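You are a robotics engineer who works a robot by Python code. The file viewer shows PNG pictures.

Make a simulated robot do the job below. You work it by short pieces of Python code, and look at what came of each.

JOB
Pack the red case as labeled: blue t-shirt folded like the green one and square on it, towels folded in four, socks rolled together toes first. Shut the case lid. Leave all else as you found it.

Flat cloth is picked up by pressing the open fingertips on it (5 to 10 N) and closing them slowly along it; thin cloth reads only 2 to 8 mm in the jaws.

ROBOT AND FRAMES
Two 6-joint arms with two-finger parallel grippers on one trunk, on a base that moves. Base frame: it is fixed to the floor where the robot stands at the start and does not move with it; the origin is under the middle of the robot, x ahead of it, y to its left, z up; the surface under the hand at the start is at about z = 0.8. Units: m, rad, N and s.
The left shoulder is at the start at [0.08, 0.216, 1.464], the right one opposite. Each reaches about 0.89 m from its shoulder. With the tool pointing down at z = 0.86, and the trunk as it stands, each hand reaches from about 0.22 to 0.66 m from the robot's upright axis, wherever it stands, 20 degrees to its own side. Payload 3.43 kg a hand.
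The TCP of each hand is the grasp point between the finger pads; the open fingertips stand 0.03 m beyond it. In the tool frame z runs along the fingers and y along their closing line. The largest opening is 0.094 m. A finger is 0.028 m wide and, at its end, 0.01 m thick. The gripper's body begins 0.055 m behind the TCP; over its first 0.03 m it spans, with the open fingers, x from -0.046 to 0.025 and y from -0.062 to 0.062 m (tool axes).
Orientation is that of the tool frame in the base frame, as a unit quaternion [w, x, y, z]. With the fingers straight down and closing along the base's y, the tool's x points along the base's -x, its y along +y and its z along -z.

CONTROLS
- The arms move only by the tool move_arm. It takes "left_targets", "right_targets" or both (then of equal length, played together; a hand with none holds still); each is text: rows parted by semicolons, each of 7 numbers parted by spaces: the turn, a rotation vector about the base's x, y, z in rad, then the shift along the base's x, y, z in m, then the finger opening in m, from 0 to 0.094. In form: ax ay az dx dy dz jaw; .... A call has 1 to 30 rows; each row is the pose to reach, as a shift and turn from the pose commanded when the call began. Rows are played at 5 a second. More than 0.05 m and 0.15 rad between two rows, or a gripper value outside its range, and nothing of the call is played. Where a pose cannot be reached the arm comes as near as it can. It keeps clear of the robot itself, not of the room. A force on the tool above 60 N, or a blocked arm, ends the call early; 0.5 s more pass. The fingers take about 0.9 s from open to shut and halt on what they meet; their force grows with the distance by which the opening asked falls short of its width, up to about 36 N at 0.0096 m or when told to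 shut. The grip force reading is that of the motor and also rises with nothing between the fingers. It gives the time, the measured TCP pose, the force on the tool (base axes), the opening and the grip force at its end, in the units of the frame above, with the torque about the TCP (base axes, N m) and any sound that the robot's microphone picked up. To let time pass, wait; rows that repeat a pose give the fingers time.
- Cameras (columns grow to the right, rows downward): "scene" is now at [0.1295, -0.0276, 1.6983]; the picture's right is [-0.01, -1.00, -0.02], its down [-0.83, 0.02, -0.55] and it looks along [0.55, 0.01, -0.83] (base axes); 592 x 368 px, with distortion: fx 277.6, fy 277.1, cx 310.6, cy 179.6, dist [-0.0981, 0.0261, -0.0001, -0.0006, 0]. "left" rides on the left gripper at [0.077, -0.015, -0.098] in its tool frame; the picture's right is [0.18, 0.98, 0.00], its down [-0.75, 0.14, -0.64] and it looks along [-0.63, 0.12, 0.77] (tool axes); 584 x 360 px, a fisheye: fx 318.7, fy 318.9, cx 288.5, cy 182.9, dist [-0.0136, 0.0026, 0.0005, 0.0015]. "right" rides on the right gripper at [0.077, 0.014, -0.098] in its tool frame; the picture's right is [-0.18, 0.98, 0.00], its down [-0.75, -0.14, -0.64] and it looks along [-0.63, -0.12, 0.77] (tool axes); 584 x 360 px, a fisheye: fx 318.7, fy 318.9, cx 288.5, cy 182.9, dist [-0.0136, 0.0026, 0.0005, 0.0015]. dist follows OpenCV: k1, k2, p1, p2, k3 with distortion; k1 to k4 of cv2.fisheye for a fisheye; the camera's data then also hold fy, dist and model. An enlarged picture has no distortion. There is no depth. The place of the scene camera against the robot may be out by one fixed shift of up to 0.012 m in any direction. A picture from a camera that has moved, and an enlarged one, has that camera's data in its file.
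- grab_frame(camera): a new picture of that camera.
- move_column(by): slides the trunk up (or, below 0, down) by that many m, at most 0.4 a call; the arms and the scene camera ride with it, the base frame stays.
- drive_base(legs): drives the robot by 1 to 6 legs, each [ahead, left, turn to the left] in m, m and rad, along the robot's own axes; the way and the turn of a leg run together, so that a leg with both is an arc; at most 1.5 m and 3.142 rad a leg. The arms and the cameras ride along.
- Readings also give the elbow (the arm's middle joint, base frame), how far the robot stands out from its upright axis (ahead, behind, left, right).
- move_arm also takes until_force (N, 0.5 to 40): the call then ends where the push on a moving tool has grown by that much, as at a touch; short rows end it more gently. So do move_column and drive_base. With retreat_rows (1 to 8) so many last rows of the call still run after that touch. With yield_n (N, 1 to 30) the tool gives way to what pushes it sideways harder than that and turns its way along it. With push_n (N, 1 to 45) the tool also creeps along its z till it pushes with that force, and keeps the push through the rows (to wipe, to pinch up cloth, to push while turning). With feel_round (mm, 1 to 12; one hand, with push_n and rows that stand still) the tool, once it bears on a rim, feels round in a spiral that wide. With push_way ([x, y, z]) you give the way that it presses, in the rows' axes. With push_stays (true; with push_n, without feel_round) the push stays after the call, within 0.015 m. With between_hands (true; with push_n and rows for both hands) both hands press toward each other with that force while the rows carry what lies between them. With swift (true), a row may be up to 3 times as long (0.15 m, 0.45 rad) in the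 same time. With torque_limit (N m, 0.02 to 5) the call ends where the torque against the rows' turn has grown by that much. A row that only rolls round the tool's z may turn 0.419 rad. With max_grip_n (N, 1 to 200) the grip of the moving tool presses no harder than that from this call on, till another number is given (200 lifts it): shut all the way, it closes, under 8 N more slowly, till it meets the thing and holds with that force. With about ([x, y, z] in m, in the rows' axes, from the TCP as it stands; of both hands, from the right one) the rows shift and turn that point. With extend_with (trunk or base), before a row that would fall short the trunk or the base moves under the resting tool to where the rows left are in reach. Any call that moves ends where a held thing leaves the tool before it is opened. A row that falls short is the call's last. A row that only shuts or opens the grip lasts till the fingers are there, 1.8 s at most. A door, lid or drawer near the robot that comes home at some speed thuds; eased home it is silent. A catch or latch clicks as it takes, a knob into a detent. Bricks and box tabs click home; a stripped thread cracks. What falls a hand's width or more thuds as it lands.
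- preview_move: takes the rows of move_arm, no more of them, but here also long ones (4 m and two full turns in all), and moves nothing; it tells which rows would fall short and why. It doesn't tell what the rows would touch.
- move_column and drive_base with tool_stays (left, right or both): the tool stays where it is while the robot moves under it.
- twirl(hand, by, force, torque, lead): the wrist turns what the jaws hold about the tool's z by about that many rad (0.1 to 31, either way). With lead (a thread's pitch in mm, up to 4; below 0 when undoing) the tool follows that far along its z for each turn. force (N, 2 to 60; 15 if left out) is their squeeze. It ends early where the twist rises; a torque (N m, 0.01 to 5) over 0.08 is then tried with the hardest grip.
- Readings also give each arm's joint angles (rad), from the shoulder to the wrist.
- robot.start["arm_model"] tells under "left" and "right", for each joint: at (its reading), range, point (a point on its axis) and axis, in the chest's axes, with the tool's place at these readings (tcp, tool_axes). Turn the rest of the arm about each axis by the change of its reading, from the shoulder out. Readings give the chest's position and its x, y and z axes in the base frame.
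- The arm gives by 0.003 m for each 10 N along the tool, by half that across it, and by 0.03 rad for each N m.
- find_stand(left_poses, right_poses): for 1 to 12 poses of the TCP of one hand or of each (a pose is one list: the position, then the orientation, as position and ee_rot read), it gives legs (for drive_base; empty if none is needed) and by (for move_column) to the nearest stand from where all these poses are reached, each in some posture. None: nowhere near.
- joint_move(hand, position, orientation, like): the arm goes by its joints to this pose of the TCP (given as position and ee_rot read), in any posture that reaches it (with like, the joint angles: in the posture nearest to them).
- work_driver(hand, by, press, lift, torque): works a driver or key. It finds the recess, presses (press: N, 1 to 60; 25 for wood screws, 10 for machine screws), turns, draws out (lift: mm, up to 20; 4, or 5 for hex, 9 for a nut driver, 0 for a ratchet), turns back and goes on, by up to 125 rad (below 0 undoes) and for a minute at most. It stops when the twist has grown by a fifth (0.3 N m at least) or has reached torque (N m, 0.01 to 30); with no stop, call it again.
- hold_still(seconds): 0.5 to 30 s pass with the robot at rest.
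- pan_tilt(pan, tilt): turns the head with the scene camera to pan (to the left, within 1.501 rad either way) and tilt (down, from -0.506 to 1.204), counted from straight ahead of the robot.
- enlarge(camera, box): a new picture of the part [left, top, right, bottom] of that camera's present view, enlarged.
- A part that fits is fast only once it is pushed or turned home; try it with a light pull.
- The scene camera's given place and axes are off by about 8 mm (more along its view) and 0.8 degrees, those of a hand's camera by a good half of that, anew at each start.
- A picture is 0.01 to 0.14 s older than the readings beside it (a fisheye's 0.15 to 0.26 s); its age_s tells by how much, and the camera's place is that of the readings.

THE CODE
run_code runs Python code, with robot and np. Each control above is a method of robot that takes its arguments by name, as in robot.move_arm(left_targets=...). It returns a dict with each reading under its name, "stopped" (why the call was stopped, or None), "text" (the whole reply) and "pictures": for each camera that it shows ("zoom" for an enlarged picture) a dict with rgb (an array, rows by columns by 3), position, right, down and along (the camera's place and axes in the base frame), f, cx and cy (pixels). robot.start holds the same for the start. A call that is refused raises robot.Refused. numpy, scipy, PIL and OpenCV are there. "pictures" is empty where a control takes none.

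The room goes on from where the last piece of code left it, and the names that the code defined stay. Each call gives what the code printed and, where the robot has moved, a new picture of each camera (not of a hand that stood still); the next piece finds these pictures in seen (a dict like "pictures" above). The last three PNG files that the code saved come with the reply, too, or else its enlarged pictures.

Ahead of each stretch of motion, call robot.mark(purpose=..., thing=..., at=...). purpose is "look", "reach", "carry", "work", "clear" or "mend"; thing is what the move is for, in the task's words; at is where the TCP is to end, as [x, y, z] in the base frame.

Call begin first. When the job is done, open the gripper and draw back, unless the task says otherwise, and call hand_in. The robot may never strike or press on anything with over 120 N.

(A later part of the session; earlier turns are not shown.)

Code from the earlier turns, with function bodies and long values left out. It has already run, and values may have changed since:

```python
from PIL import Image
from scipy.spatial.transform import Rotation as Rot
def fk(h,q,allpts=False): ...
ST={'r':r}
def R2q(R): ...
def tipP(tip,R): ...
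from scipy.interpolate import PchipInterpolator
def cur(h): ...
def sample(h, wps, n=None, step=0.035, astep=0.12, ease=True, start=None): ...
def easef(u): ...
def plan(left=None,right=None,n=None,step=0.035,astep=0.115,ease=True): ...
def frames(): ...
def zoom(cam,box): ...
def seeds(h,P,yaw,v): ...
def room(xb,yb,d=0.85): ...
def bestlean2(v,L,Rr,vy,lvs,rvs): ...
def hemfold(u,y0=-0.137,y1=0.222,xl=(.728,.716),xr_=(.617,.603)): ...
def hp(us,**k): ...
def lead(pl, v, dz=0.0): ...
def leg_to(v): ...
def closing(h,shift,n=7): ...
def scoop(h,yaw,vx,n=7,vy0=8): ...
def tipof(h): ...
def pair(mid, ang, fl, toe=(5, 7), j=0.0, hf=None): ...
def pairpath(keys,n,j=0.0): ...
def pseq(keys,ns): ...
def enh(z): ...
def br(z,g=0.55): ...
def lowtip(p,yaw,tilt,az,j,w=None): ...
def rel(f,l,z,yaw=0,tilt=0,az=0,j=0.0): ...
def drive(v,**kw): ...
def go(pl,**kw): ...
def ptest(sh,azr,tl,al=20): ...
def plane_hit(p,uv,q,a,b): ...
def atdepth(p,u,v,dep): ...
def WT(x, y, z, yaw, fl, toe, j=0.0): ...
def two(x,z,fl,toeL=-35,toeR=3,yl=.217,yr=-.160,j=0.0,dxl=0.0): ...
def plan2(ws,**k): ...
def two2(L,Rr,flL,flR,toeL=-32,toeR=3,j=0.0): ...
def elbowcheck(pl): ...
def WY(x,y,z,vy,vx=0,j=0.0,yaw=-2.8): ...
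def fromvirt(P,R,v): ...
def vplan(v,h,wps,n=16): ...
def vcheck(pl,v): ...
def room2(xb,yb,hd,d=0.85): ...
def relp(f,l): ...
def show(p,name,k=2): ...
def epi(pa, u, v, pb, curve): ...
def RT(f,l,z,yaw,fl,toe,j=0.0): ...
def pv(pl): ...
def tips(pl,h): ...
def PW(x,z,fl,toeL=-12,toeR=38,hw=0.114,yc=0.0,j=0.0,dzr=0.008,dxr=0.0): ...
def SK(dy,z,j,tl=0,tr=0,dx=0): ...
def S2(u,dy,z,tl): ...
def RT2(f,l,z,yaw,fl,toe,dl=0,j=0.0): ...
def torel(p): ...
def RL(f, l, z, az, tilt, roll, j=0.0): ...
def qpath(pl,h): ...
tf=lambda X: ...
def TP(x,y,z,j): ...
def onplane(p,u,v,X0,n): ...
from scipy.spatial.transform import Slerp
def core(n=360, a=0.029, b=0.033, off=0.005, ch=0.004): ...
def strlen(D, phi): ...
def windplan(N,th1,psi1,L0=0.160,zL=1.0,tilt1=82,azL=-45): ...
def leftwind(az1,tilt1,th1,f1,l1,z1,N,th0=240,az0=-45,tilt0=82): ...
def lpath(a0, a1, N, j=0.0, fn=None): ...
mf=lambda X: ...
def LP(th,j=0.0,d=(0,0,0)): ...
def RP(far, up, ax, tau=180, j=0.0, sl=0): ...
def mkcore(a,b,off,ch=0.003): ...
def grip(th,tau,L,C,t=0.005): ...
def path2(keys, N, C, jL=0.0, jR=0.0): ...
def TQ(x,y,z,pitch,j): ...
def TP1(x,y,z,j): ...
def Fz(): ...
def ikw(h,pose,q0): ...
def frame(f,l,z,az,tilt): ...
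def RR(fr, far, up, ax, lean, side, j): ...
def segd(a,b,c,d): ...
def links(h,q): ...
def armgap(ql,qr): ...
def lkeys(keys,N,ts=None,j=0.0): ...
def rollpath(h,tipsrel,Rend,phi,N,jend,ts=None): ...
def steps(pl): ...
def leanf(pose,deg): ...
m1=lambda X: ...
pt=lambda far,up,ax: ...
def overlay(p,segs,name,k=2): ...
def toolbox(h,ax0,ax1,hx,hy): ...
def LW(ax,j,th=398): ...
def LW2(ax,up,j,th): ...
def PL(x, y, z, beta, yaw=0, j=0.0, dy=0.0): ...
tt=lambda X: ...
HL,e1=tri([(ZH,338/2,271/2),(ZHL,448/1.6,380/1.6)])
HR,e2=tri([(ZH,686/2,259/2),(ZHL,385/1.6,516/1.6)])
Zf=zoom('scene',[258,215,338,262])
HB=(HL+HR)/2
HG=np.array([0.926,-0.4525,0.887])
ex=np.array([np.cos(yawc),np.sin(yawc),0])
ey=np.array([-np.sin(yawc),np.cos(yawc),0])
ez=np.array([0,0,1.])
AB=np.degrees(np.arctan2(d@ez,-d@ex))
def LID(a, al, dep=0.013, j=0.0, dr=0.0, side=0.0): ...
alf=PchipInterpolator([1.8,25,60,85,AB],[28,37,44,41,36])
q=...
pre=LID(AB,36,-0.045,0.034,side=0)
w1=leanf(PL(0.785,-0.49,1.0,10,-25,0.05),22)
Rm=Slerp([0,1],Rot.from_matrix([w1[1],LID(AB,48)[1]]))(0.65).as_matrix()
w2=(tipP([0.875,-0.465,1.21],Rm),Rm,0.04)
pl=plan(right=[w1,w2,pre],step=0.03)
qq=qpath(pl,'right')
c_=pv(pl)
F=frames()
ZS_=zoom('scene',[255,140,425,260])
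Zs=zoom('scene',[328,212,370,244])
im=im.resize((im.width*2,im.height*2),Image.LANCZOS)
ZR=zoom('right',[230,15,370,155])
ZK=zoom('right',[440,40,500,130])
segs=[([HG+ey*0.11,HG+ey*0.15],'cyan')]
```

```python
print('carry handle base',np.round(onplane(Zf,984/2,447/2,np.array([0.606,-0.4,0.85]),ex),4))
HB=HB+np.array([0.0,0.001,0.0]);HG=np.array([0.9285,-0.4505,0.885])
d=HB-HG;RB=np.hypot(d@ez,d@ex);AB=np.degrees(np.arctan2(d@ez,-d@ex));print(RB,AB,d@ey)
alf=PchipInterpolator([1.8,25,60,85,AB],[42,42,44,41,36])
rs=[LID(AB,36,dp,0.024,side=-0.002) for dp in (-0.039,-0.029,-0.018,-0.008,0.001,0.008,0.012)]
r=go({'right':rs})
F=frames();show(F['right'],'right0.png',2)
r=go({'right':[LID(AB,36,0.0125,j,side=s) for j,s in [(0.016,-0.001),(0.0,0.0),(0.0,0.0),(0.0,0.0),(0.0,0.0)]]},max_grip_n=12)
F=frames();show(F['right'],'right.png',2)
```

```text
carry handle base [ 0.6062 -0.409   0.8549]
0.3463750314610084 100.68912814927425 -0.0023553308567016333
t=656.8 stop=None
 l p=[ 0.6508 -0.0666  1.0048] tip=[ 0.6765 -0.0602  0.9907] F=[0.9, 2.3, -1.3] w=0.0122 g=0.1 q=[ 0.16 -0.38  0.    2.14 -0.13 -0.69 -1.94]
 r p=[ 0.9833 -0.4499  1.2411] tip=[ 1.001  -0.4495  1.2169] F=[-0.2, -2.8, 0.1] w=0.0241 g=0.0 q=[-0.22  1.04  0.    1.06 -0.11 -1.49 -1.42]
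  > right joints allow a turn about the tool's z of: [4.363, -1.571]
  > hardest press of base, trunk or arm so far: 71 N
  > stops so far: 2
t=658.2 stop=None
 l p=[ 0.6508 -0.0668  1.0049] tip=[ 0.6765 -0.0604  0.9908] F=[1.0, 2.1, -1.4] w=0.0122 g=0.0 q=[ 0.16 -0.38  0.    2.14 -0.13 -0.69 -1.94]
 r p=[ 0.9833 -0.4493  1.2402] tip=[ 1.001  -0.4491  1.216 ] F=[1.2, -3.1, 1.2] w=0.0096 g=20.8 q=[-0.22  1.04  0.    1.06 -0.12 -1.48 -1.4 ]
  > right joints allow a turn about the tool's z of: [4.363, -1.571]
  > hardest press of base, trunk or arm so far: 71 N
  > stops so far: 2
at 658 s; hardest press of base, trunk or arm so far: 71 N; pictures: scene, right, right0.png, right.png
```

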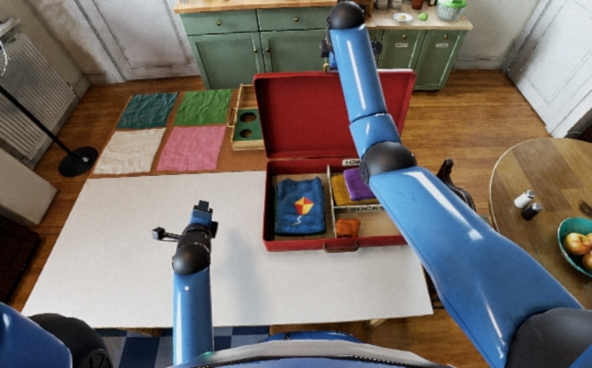

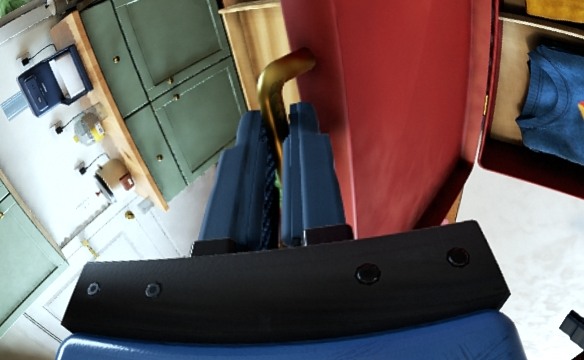

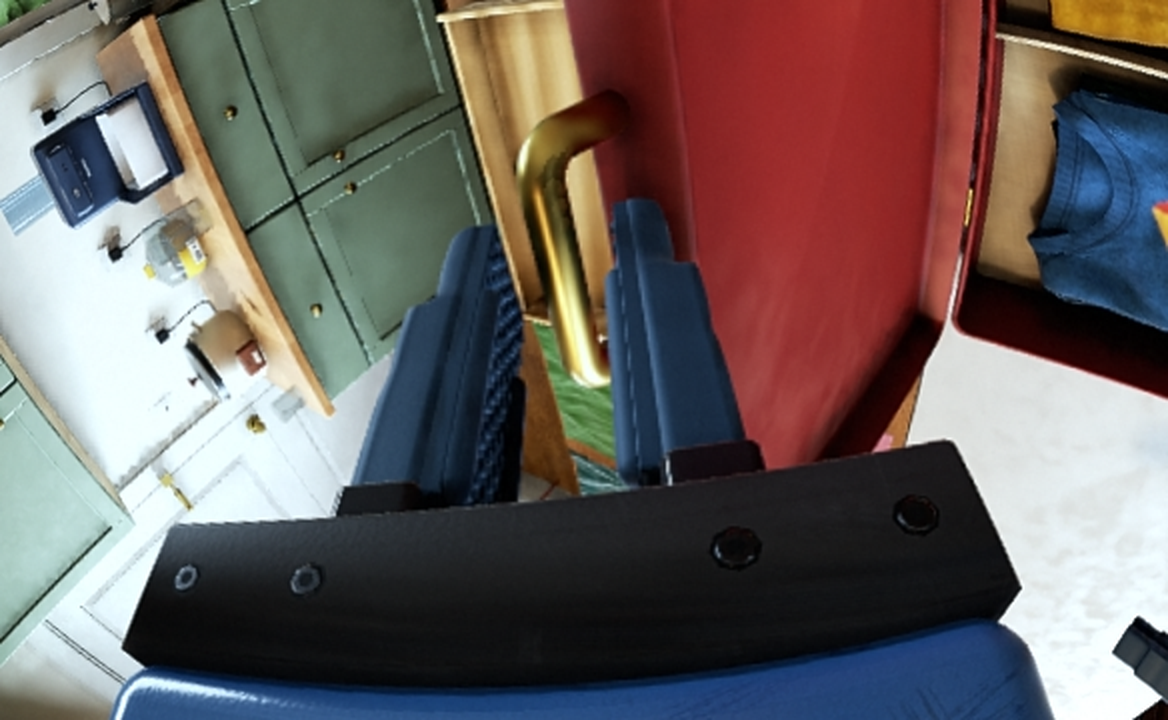

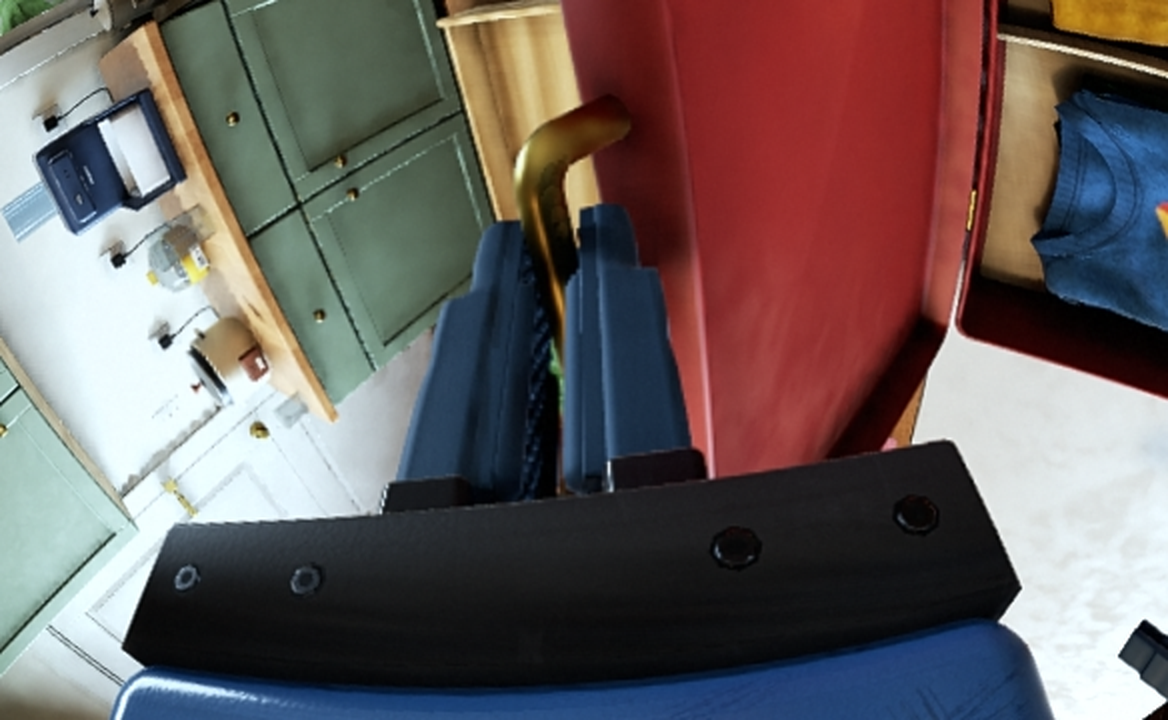

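```python
def arc(a0,a1,N,dep=0.013,dr=0.0): 
    return {'right':[LID(a,float(alf(np.clip(a,1.8,AB))),dep,0.0,dr) for a in [a0+(a1-a0)*easef((i+1)/N) for i in range(N)]]}
full=arc(AB,1.8,28);print(pv(full))
pl=arc(AB,58,16);print(steps(pl))
robot.mark(purpose='work',thing='case lid',at=[float(x) for x in LID(1.8,42)[0]])
r=go(pl)
F=frames();show(F['right'],'right.png',2)
```

```text
([], 'every row is in reach')
{'right': (np.float64(0.02), 0.016)}
t=661.8 stop=None
 l p=[ 0.6504 -0.067   1.0053] tip=[ 0.6761 -0.0606  0.9912] F=[0.8, 2.0, -1.1] w=0.0122 g=0.1 q=[ 0.16 -0.38  0.    2.14 -0.13 -0.69 -1.94]
 r p=[ 0.7327 -0.4545  1.1903] tip=[ 0.7536 -0.4539  1.1688] F=[-0.2, -3.0, 0.7] w=0.0096 g=20.3 q=[-0.35  0.32  0.    2.22 -0.22 -1.8  -1.4 ]
  > right joints allow a turn about the tool's z of: [4.363, -1.571]
  > hardest press of base, trunk or arm so far: 71 N
  > stops so far: 2
at 662 s; hardest press of base, trunk or arm so far: 71 N; pictures: scene, right, right.png
```

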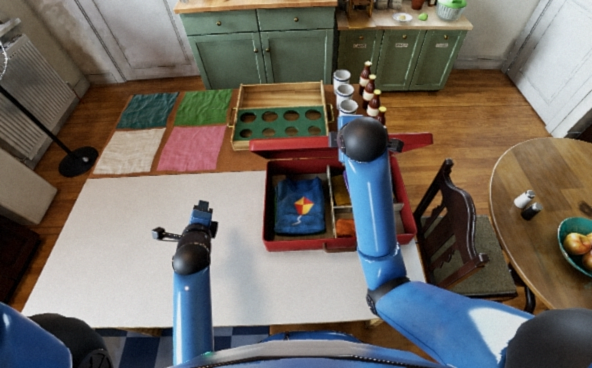

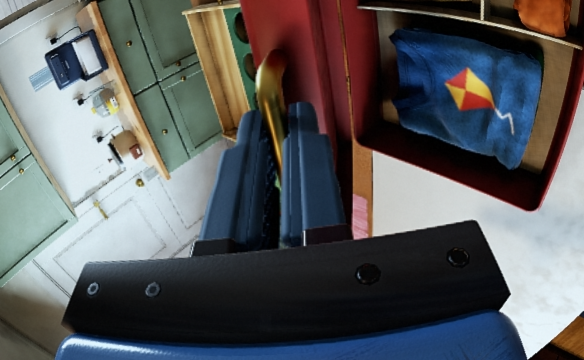

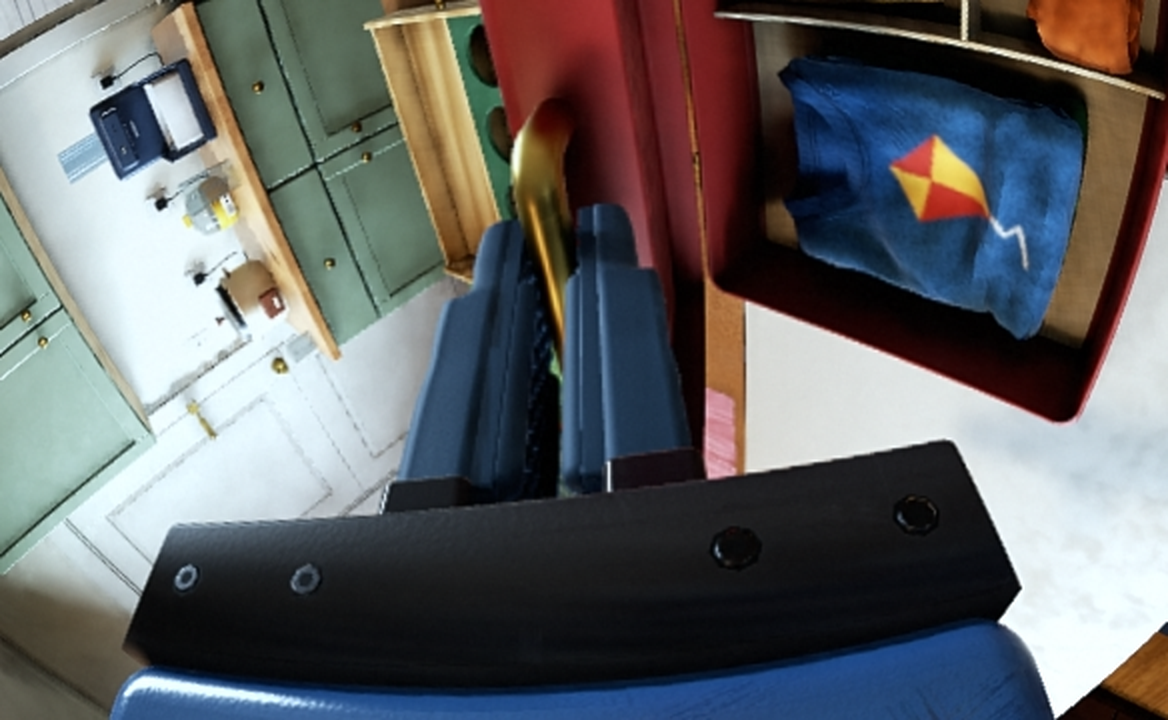

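```python
F=frames();show(F['right'],'right.png',2)
print(np.round(F['right']['position'],4),np.round(cur('right')[0]+cur('right')[1]@np.array([0.077,0.014,-0.098]),4))
B=tipof('right')-0.013*cur('right')[1][:,2];d=B-HG
print('bar angle',np.degrees(np.arctan2(d@ez,-d@ex)),'radius',np.hypot(d@ez,d@ex),RB,Fz())
```

```text
[ 0.6534 -0.5307  1.2472] [ 0.6562 -0.5336  1.2506]
bar angle 57.879933270636975 radius 0.34606957983000547 0.3463750314610084 (array([ 0.8,  2. , -1.1]), array([-0.2, -3. ,  0.7]))
at 662 s; hardest press of base, trunk or arm so far: 71 N; pictures: right.png
```

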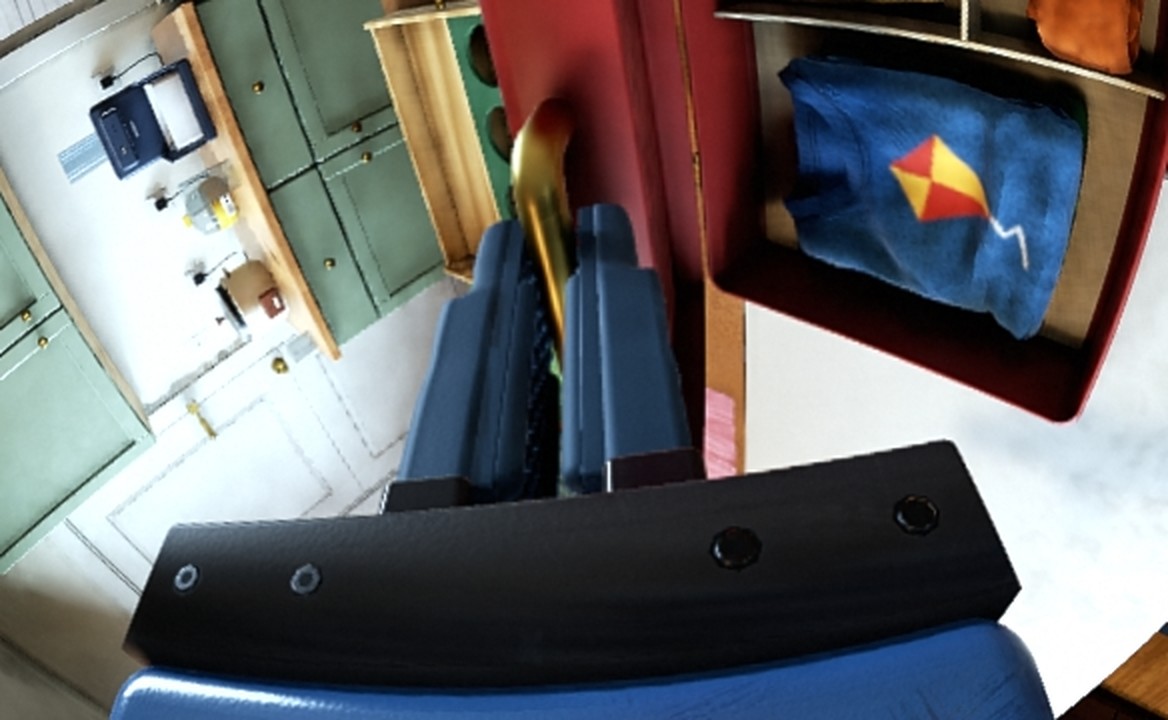

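```python
pl=arc(58,9,19);print(steps(pl))
robot.mark(purpose='work',thing='case lid',at=[float(x) for x in LID(1.8,42)[0]])
r=go(pl)
F=frames();show(F['right'],'right.png',2)
z=zoom('scene',[245,140,435,270]);show(z,'z.png',2)
```

```text
{'right': (np.float64(0.019), 0.007)}
t=666.0 stop=None
 l p=[ 0.6506 -0.0669  1.0051] tip=[ 0.6763 -0.0605  0.991 ] F=[1.7, 1.8, -1.5] w=0.0122 g=0.1 q=[ 0.16 -0.38  0.    2.14 -0.13 -0.69 -1.94]
 r p=[ 0.5764 -0.4575  0.951 ] tip=[ 0.5964 -0.4572  0.9287] F=[-0.7, -4.8, -0.6] w=0.0096 g=20.9 q=[-0.56 -0.38  0.    2.15 -0.38 -1.15 -1.02]
  > right joints allow a turn about the tool's z of: [4.014, -1.92]
  > hardest press of base, trunk or arm so far: 71 N
  > stops so far: 2
at 666 s; hardest press of base, trunk or arm so far: 71 N; pictures: scene, right, right.png, z.png
```

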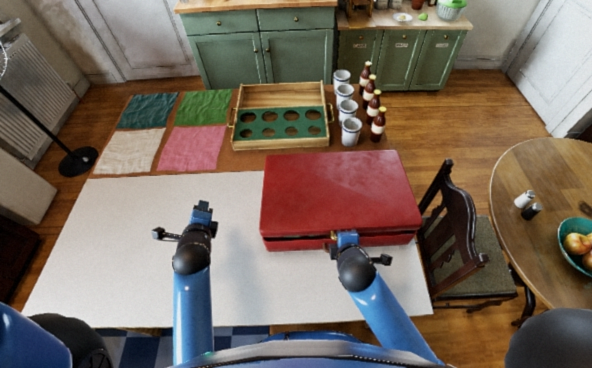

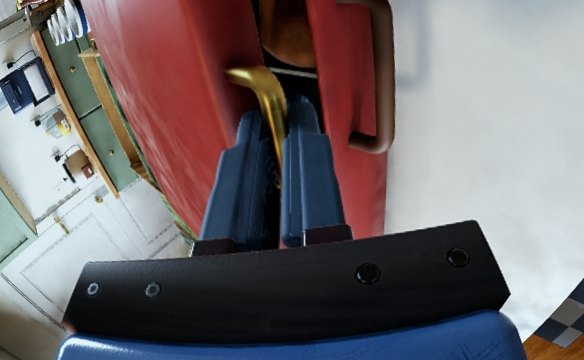

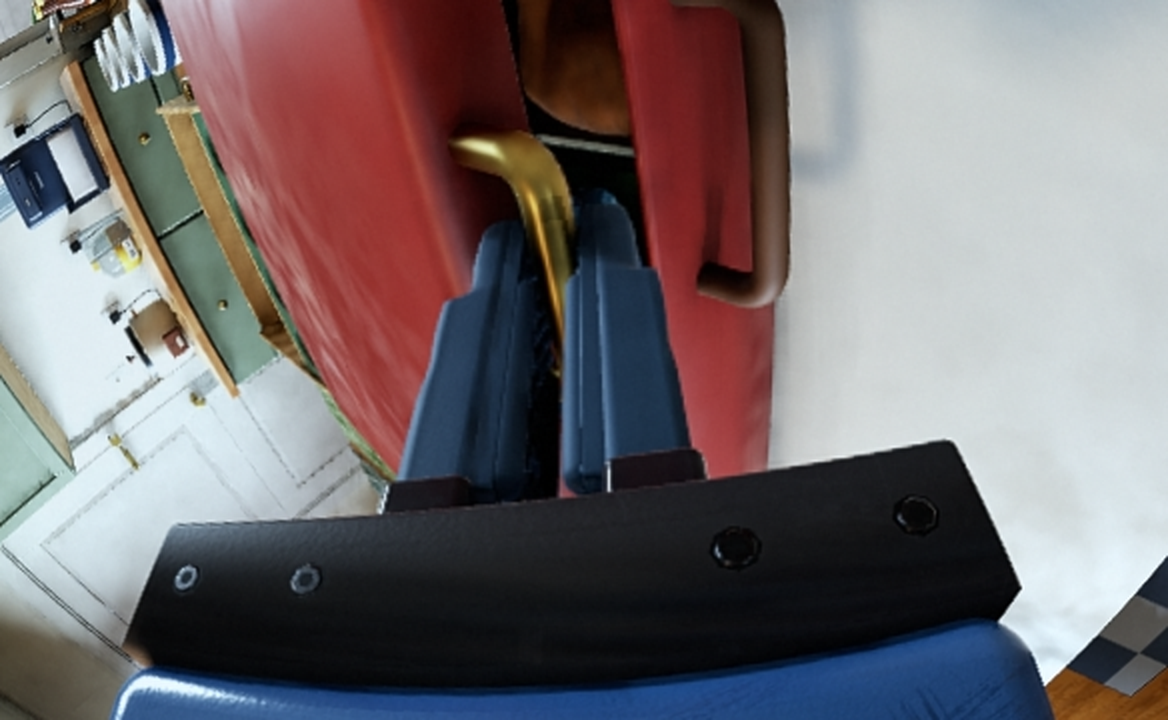

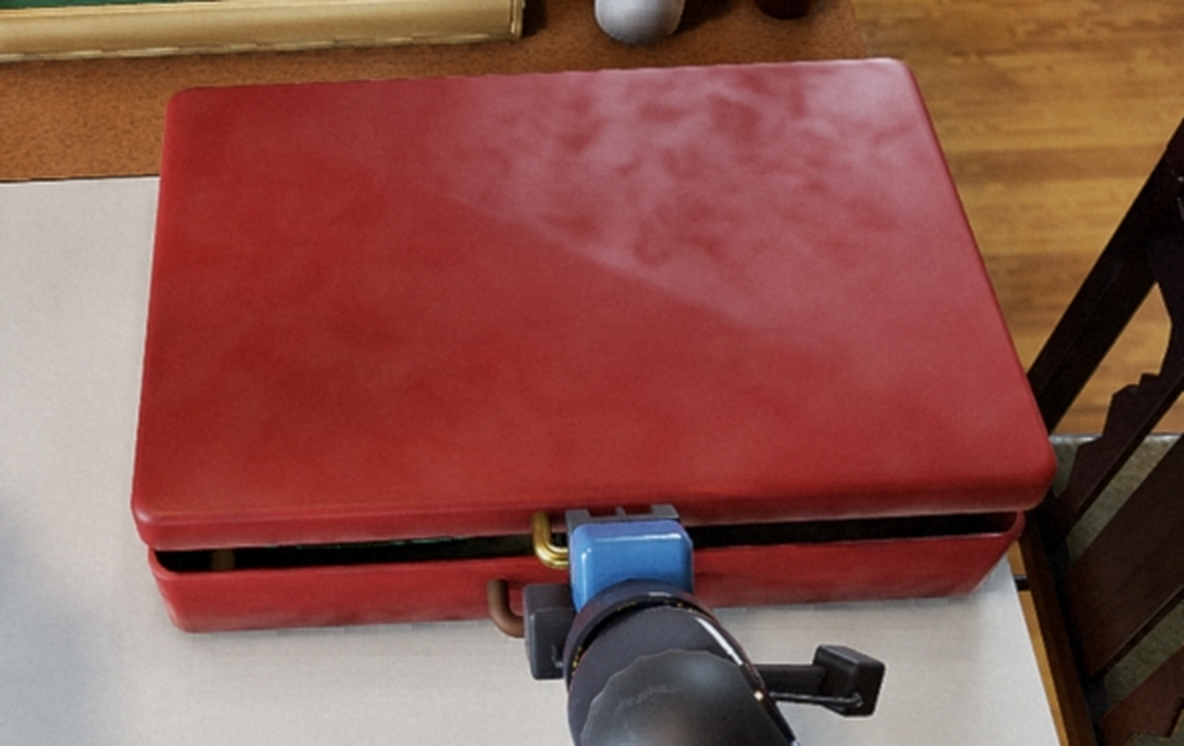

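```python
pl={'right':[LID(a,42,0.013,0.0) for a in np.linspace(9,0.6,13)[1:]]}
r=go(pl,until_force=7)
B=tipof('right')-0.013*cur('right')[1][:,2];d=B-HG;print('bar angle',np.degrees(np.arctan2(d@ez,-d@ex)))
F=frames();show(F['right'],'right.png',2)
z=zoom('scene',[245,140,435,270]);show(z,'z.png',2)
```

```text
t=668.6 stop=stopped in row 11 (right hand): the force on the tool changed by as much as was asked; the commanded pose now lies on the row's line, as far along as the tool got
 l p=[ 0.6511 -0.0669  1.0047] tip=[ 0.6767 -0.0604  0.9905] F=[1.0, 1.1, -1.9] w=0.0122 g=0.0 q=[ 0.16 -0.38  0.    2.14 -0.13 -0.69 -1.94]
 r p=[ 0.5724 -0.4575  0.9161] tip=[ 0.5925 -0.4572  0.8938] F=[4.0, -4.7, 0.0] w=0.0096 g=20.2 q=[-0.58 -0.39  0.    2.05 -0.42 -1.05 -0.95]
  > right joints allow a turn about the tool's z of: [3.84, -1.92]
  > hardest press of base, trunk or arm so far: 71 N
  > stops so far: 2
  > stopped in row 11 (right hand): the force on the tool changed by as much as was asked; the commanded pose now lies on the row's line, as far along as the tool got
bar angle 3.0689748382629474
at 669 s; hardest press of base, trunk or arm so far: 71 N; pictures: scene, right, right.png, z.png
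```

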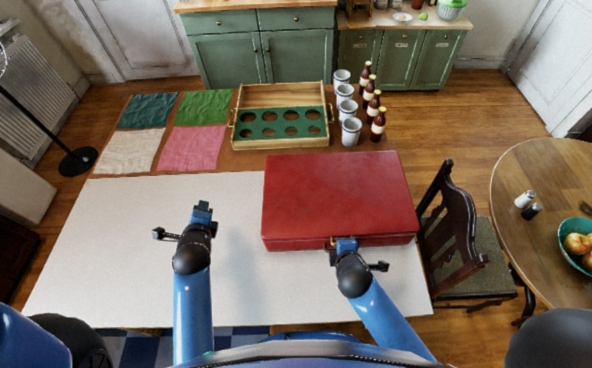

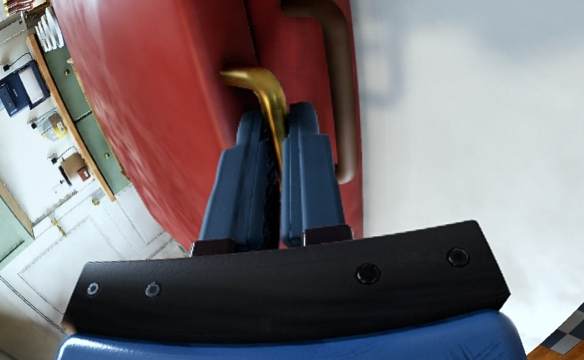

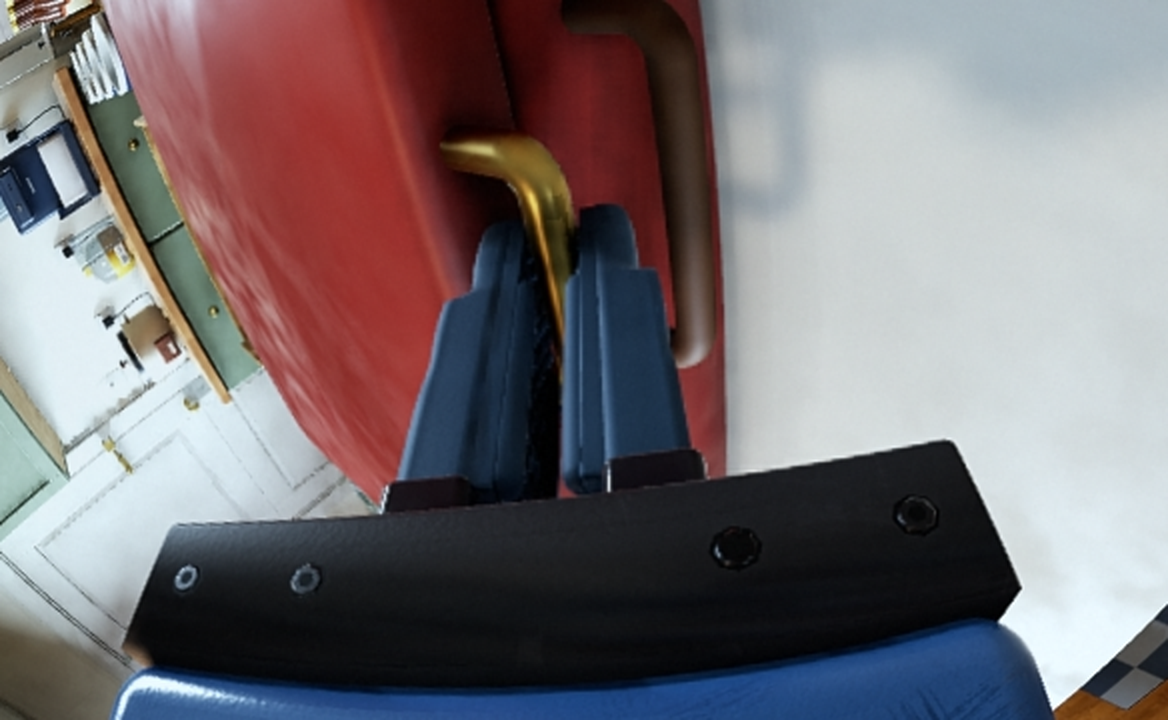

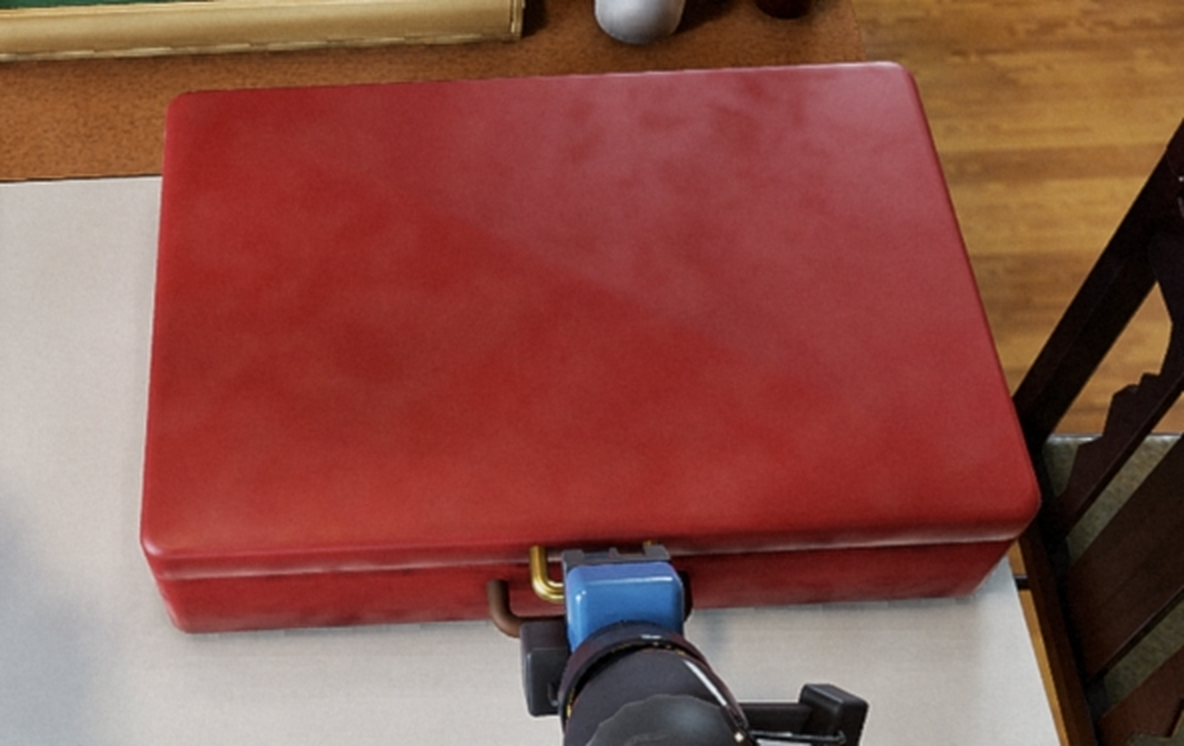

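```python
za_=zoom('right',[205,0,305,100]);im=Image.fromarray((255*(za_['rgb']/255.)**0.55).astype('uint8'));im=im.resize((int(im.width*1.6),int(im.height*1.6)),Image.LANCZOS);im.save('a.png')
zb_=zoom('scene',[256,225,300,258]);show(zb_,'b.png',2)
zc_=zoom('scene',[385,220,429,253]);show(zc_,'c.png',2)
```

```text
at 669 s; hardest press of base, trunk or arm so far: 71 N; pictures: a.png, b.png, c.png
```

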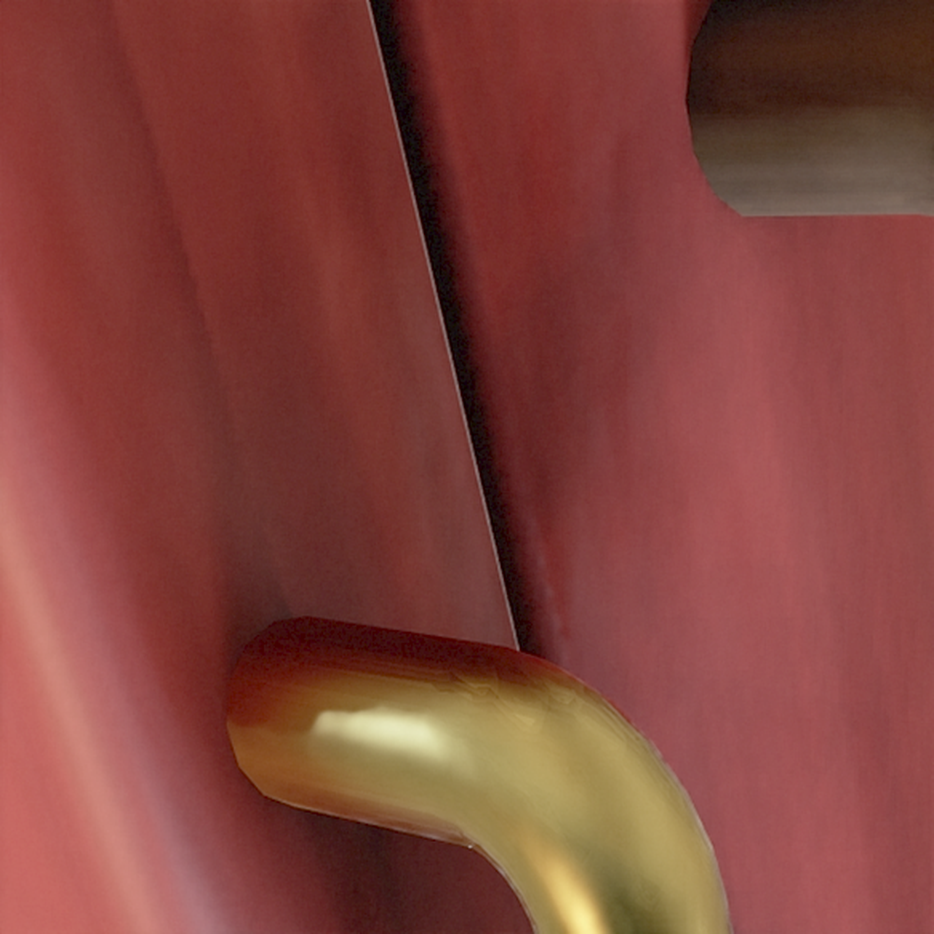

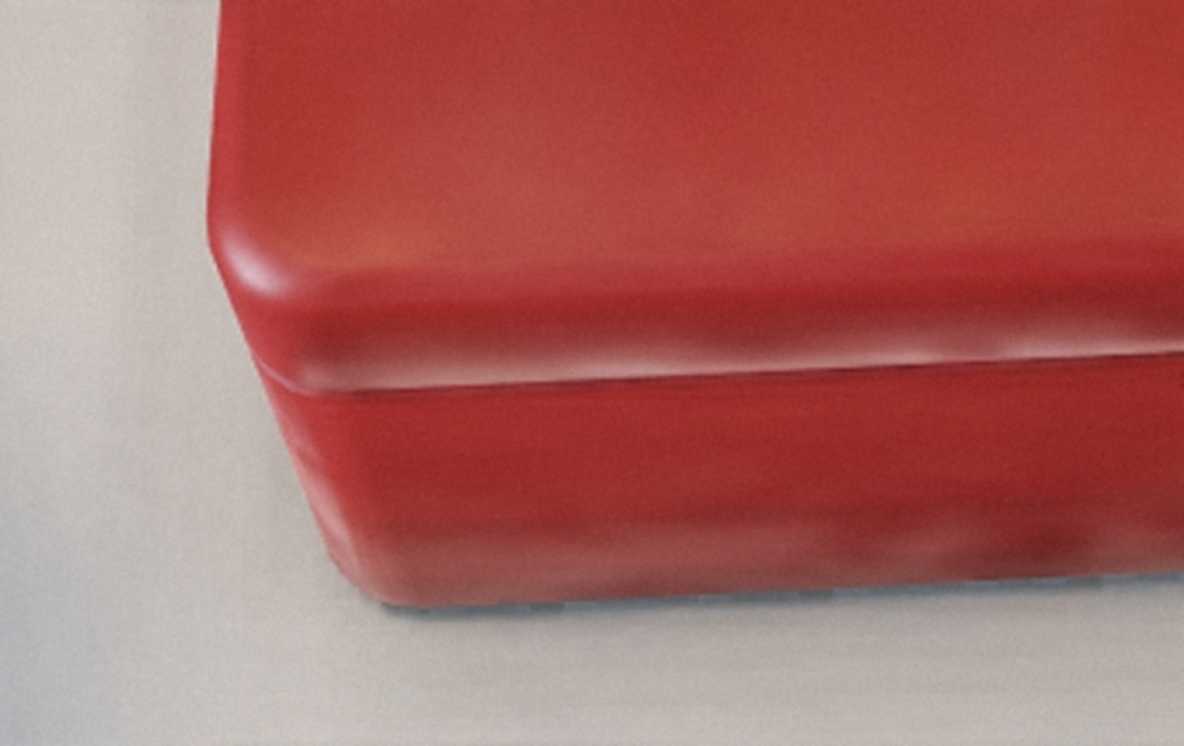

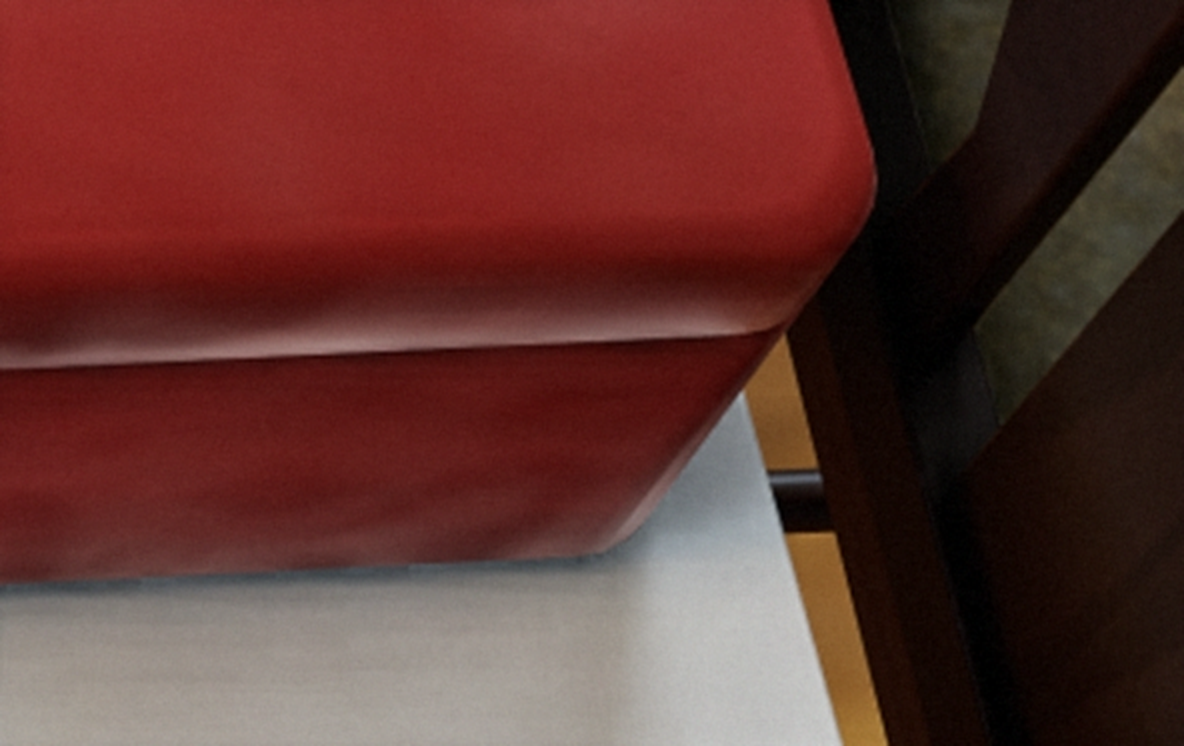

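```python
a_=3.0
rs=[LID(a_,42,0.013,0.016,side=0.001),LID(a_,42,0.013,0.022,side=0.003),LID(a_,42,0.012,0.022,side=0.003),LID(a_,42,0.006,0.022,side=0.003),LID(a_,42,-0.004,0.022,side=0.002),LID(a_,40,-0.015,0.022,side=0.0)]
st=rs[-1]
Re=LID(a_,32)[1]
end=(tipP([0.575,-0.56,1.02],Re),Re,0.08)
midw=(tipP([0.565,-0.475,0.955],LID(a_,36)[1]),LID(a_,36)[1],0.03)
f_,_=sample('right',[midw,end],start=st)
rs+=[f_(s) for s in np.sin(np.linspace(0,np.pi/2,11))[1:]]
Pl,Rl=cur('left')
pl={'right':rs,'left':[(Pl,Rl,0.012+(0.08-0.012)*min(1,max(0,(i-5)/9))) for i in range(len(rs))]}
print(steps(pl));qq=qpath(pl,'right')
cl=[]
for q in qq:
    el=fk('right',q[:7],True)[2];S=el[3]+(el[5]-el[3])*np.linspace(0,1,20)[:,None];cl.append(round(float(np.min(np.hypot(np.maximum(S[:,0]-0.015,0),S[:,1]))),3))
print(cl,qq[-1]);c_=pv(pl);print(c_)
assert 'every row' in c_[1] and not c_[0] and min(cl)>0.19
robot.mark(purpose='clear',thing='case lid handle',at=[float(x) for x in end[0]])
r=go(pl,max_grip_n=200)
F=frames();show(F['scene'],'scene.png',2);show(F['right'],'right.png',2)
z=zoom('scene',[245,140,435,270]);show(z,'z.png',2)
```

```text
{'right': (np.float64(0.025), 0.037), 'left': (np.float64(0.0), 0.0)}
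[0.196, 0.196, 0.196, 0.196, 0.194, 0.195, 0.197, 0.199, 0.202, 0.204, 0.205, 0.205, 0.203, 0.202, 0.201, 0.201] [-0.06 -0.33  0.    2.5  -0.   -1.62 -1.55  0.  ]
([], 'every row is in reach')
t=672.7 stop=None
 l p=[ 0.6518 -0.0646  1.0047] tip=[ 0.6775 -0.058   0.9907] F=[1.3, 1.5, 0.7] w=0.0799 g=0.1 q=[ 0.17 -0.38  0.    2.13 -0.13 -0.68 -1.94]
 r p=[ 0.5573 -0.5593  1.0451] tip=[ 0.5731 -0.559   1.0196] F=[0.1, -1.6, -0.1] w=0.0799 g=0.1 q=[-0.08 -0.34  0.    2.51 -0.03 -1.62 -1.51]
  > left joints allow a turn about the tool's z of: [1.047, -4.887]
  > right joints allow a turn about the tool's z of: [4.538, -1.396]
  > hardest press of base, trunk or arm so far: 71 N
  > stops so far: 2
at 673 s; hardest press of base, trunk or arm so far: 71 N; pictures: scene, right, left, scene.png, right.png, z.png
```

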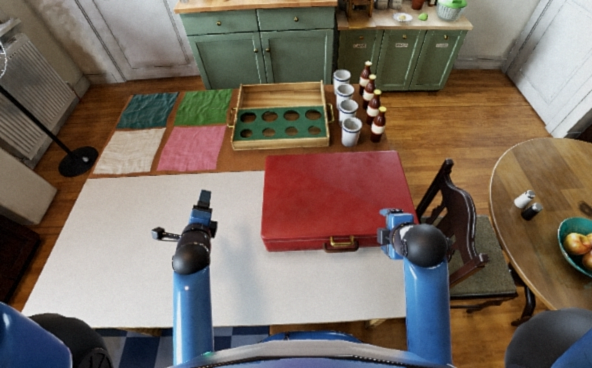

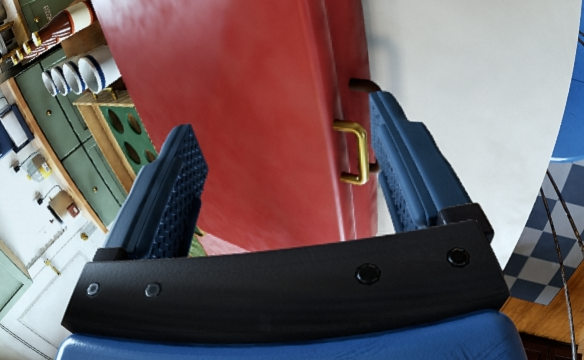

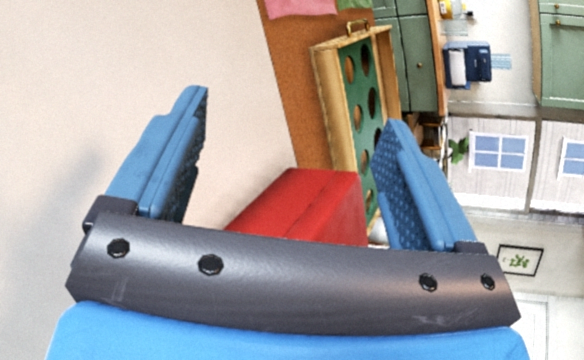

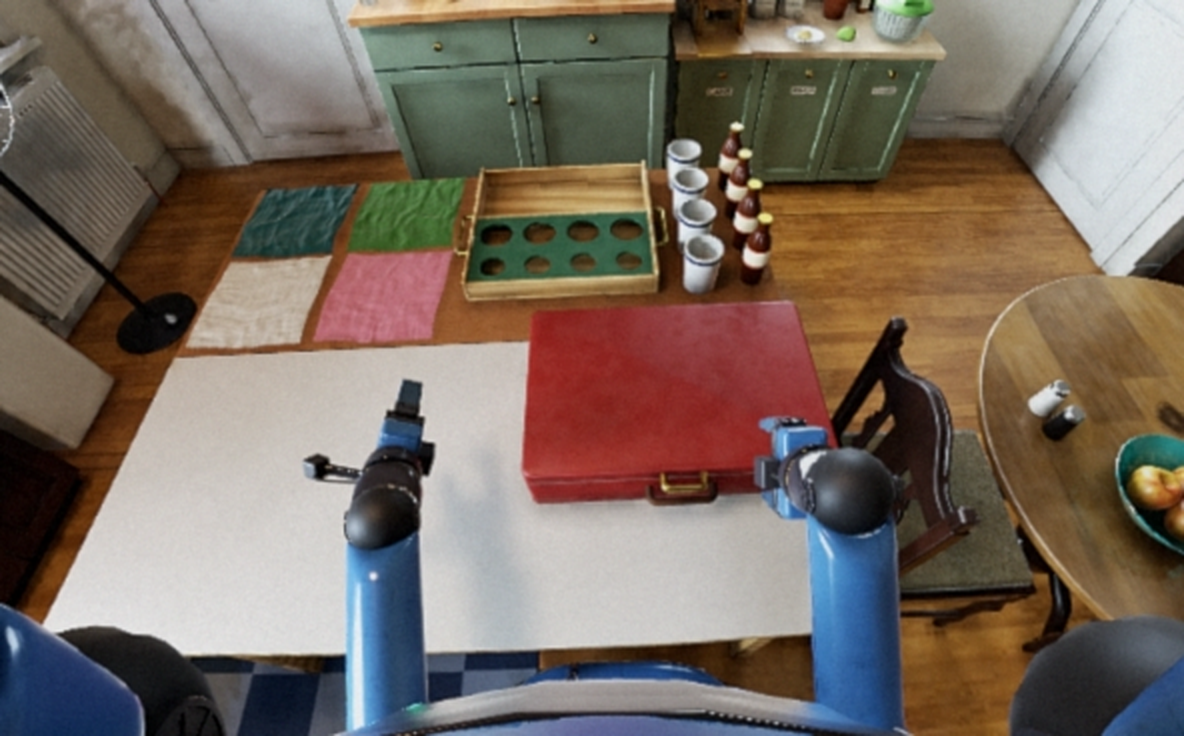

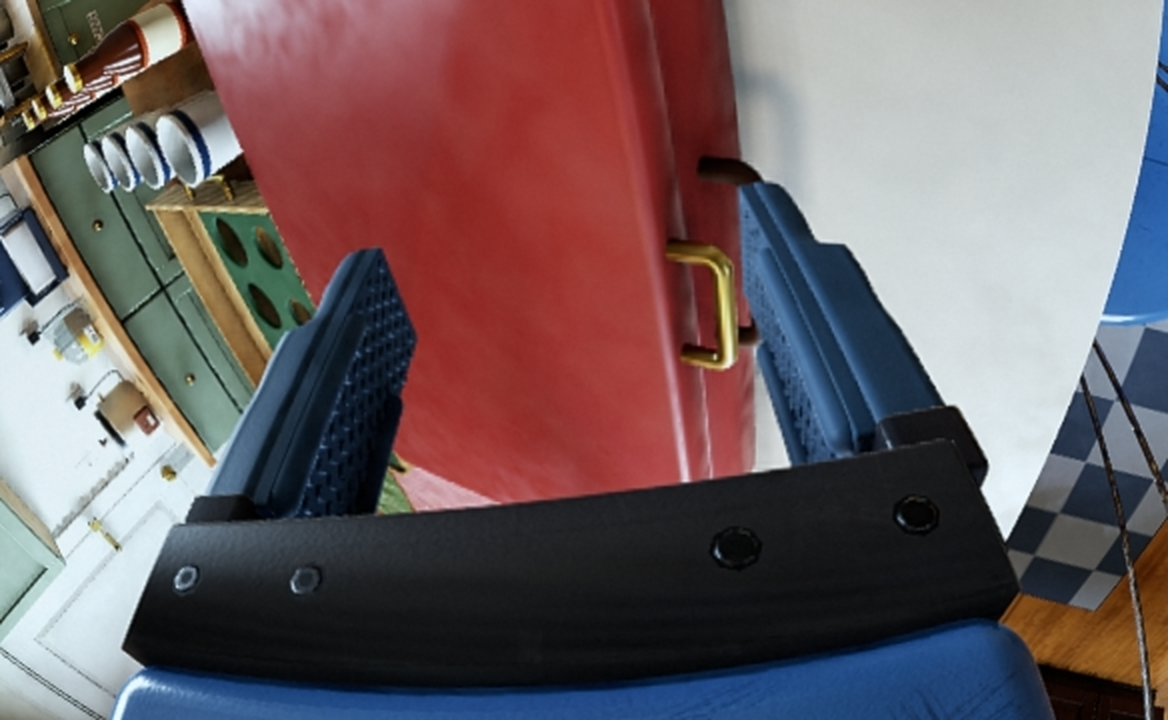

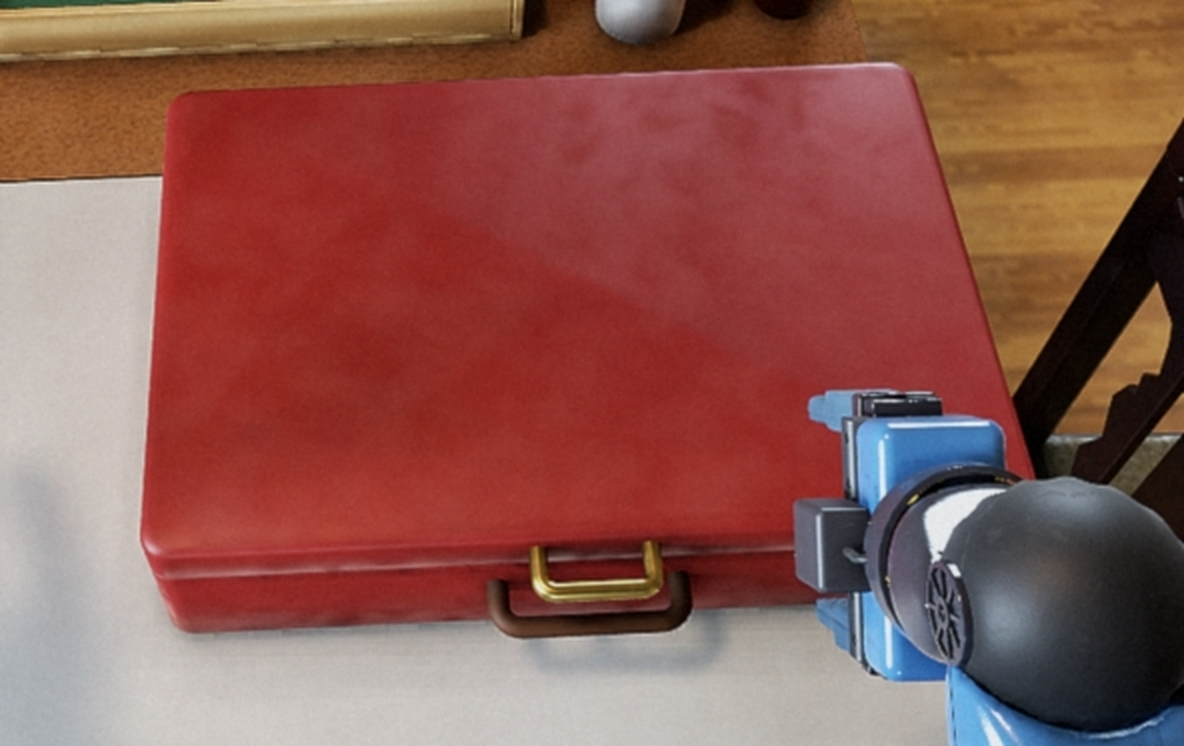

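Request:
hand_in()

```text
Handed in.
```

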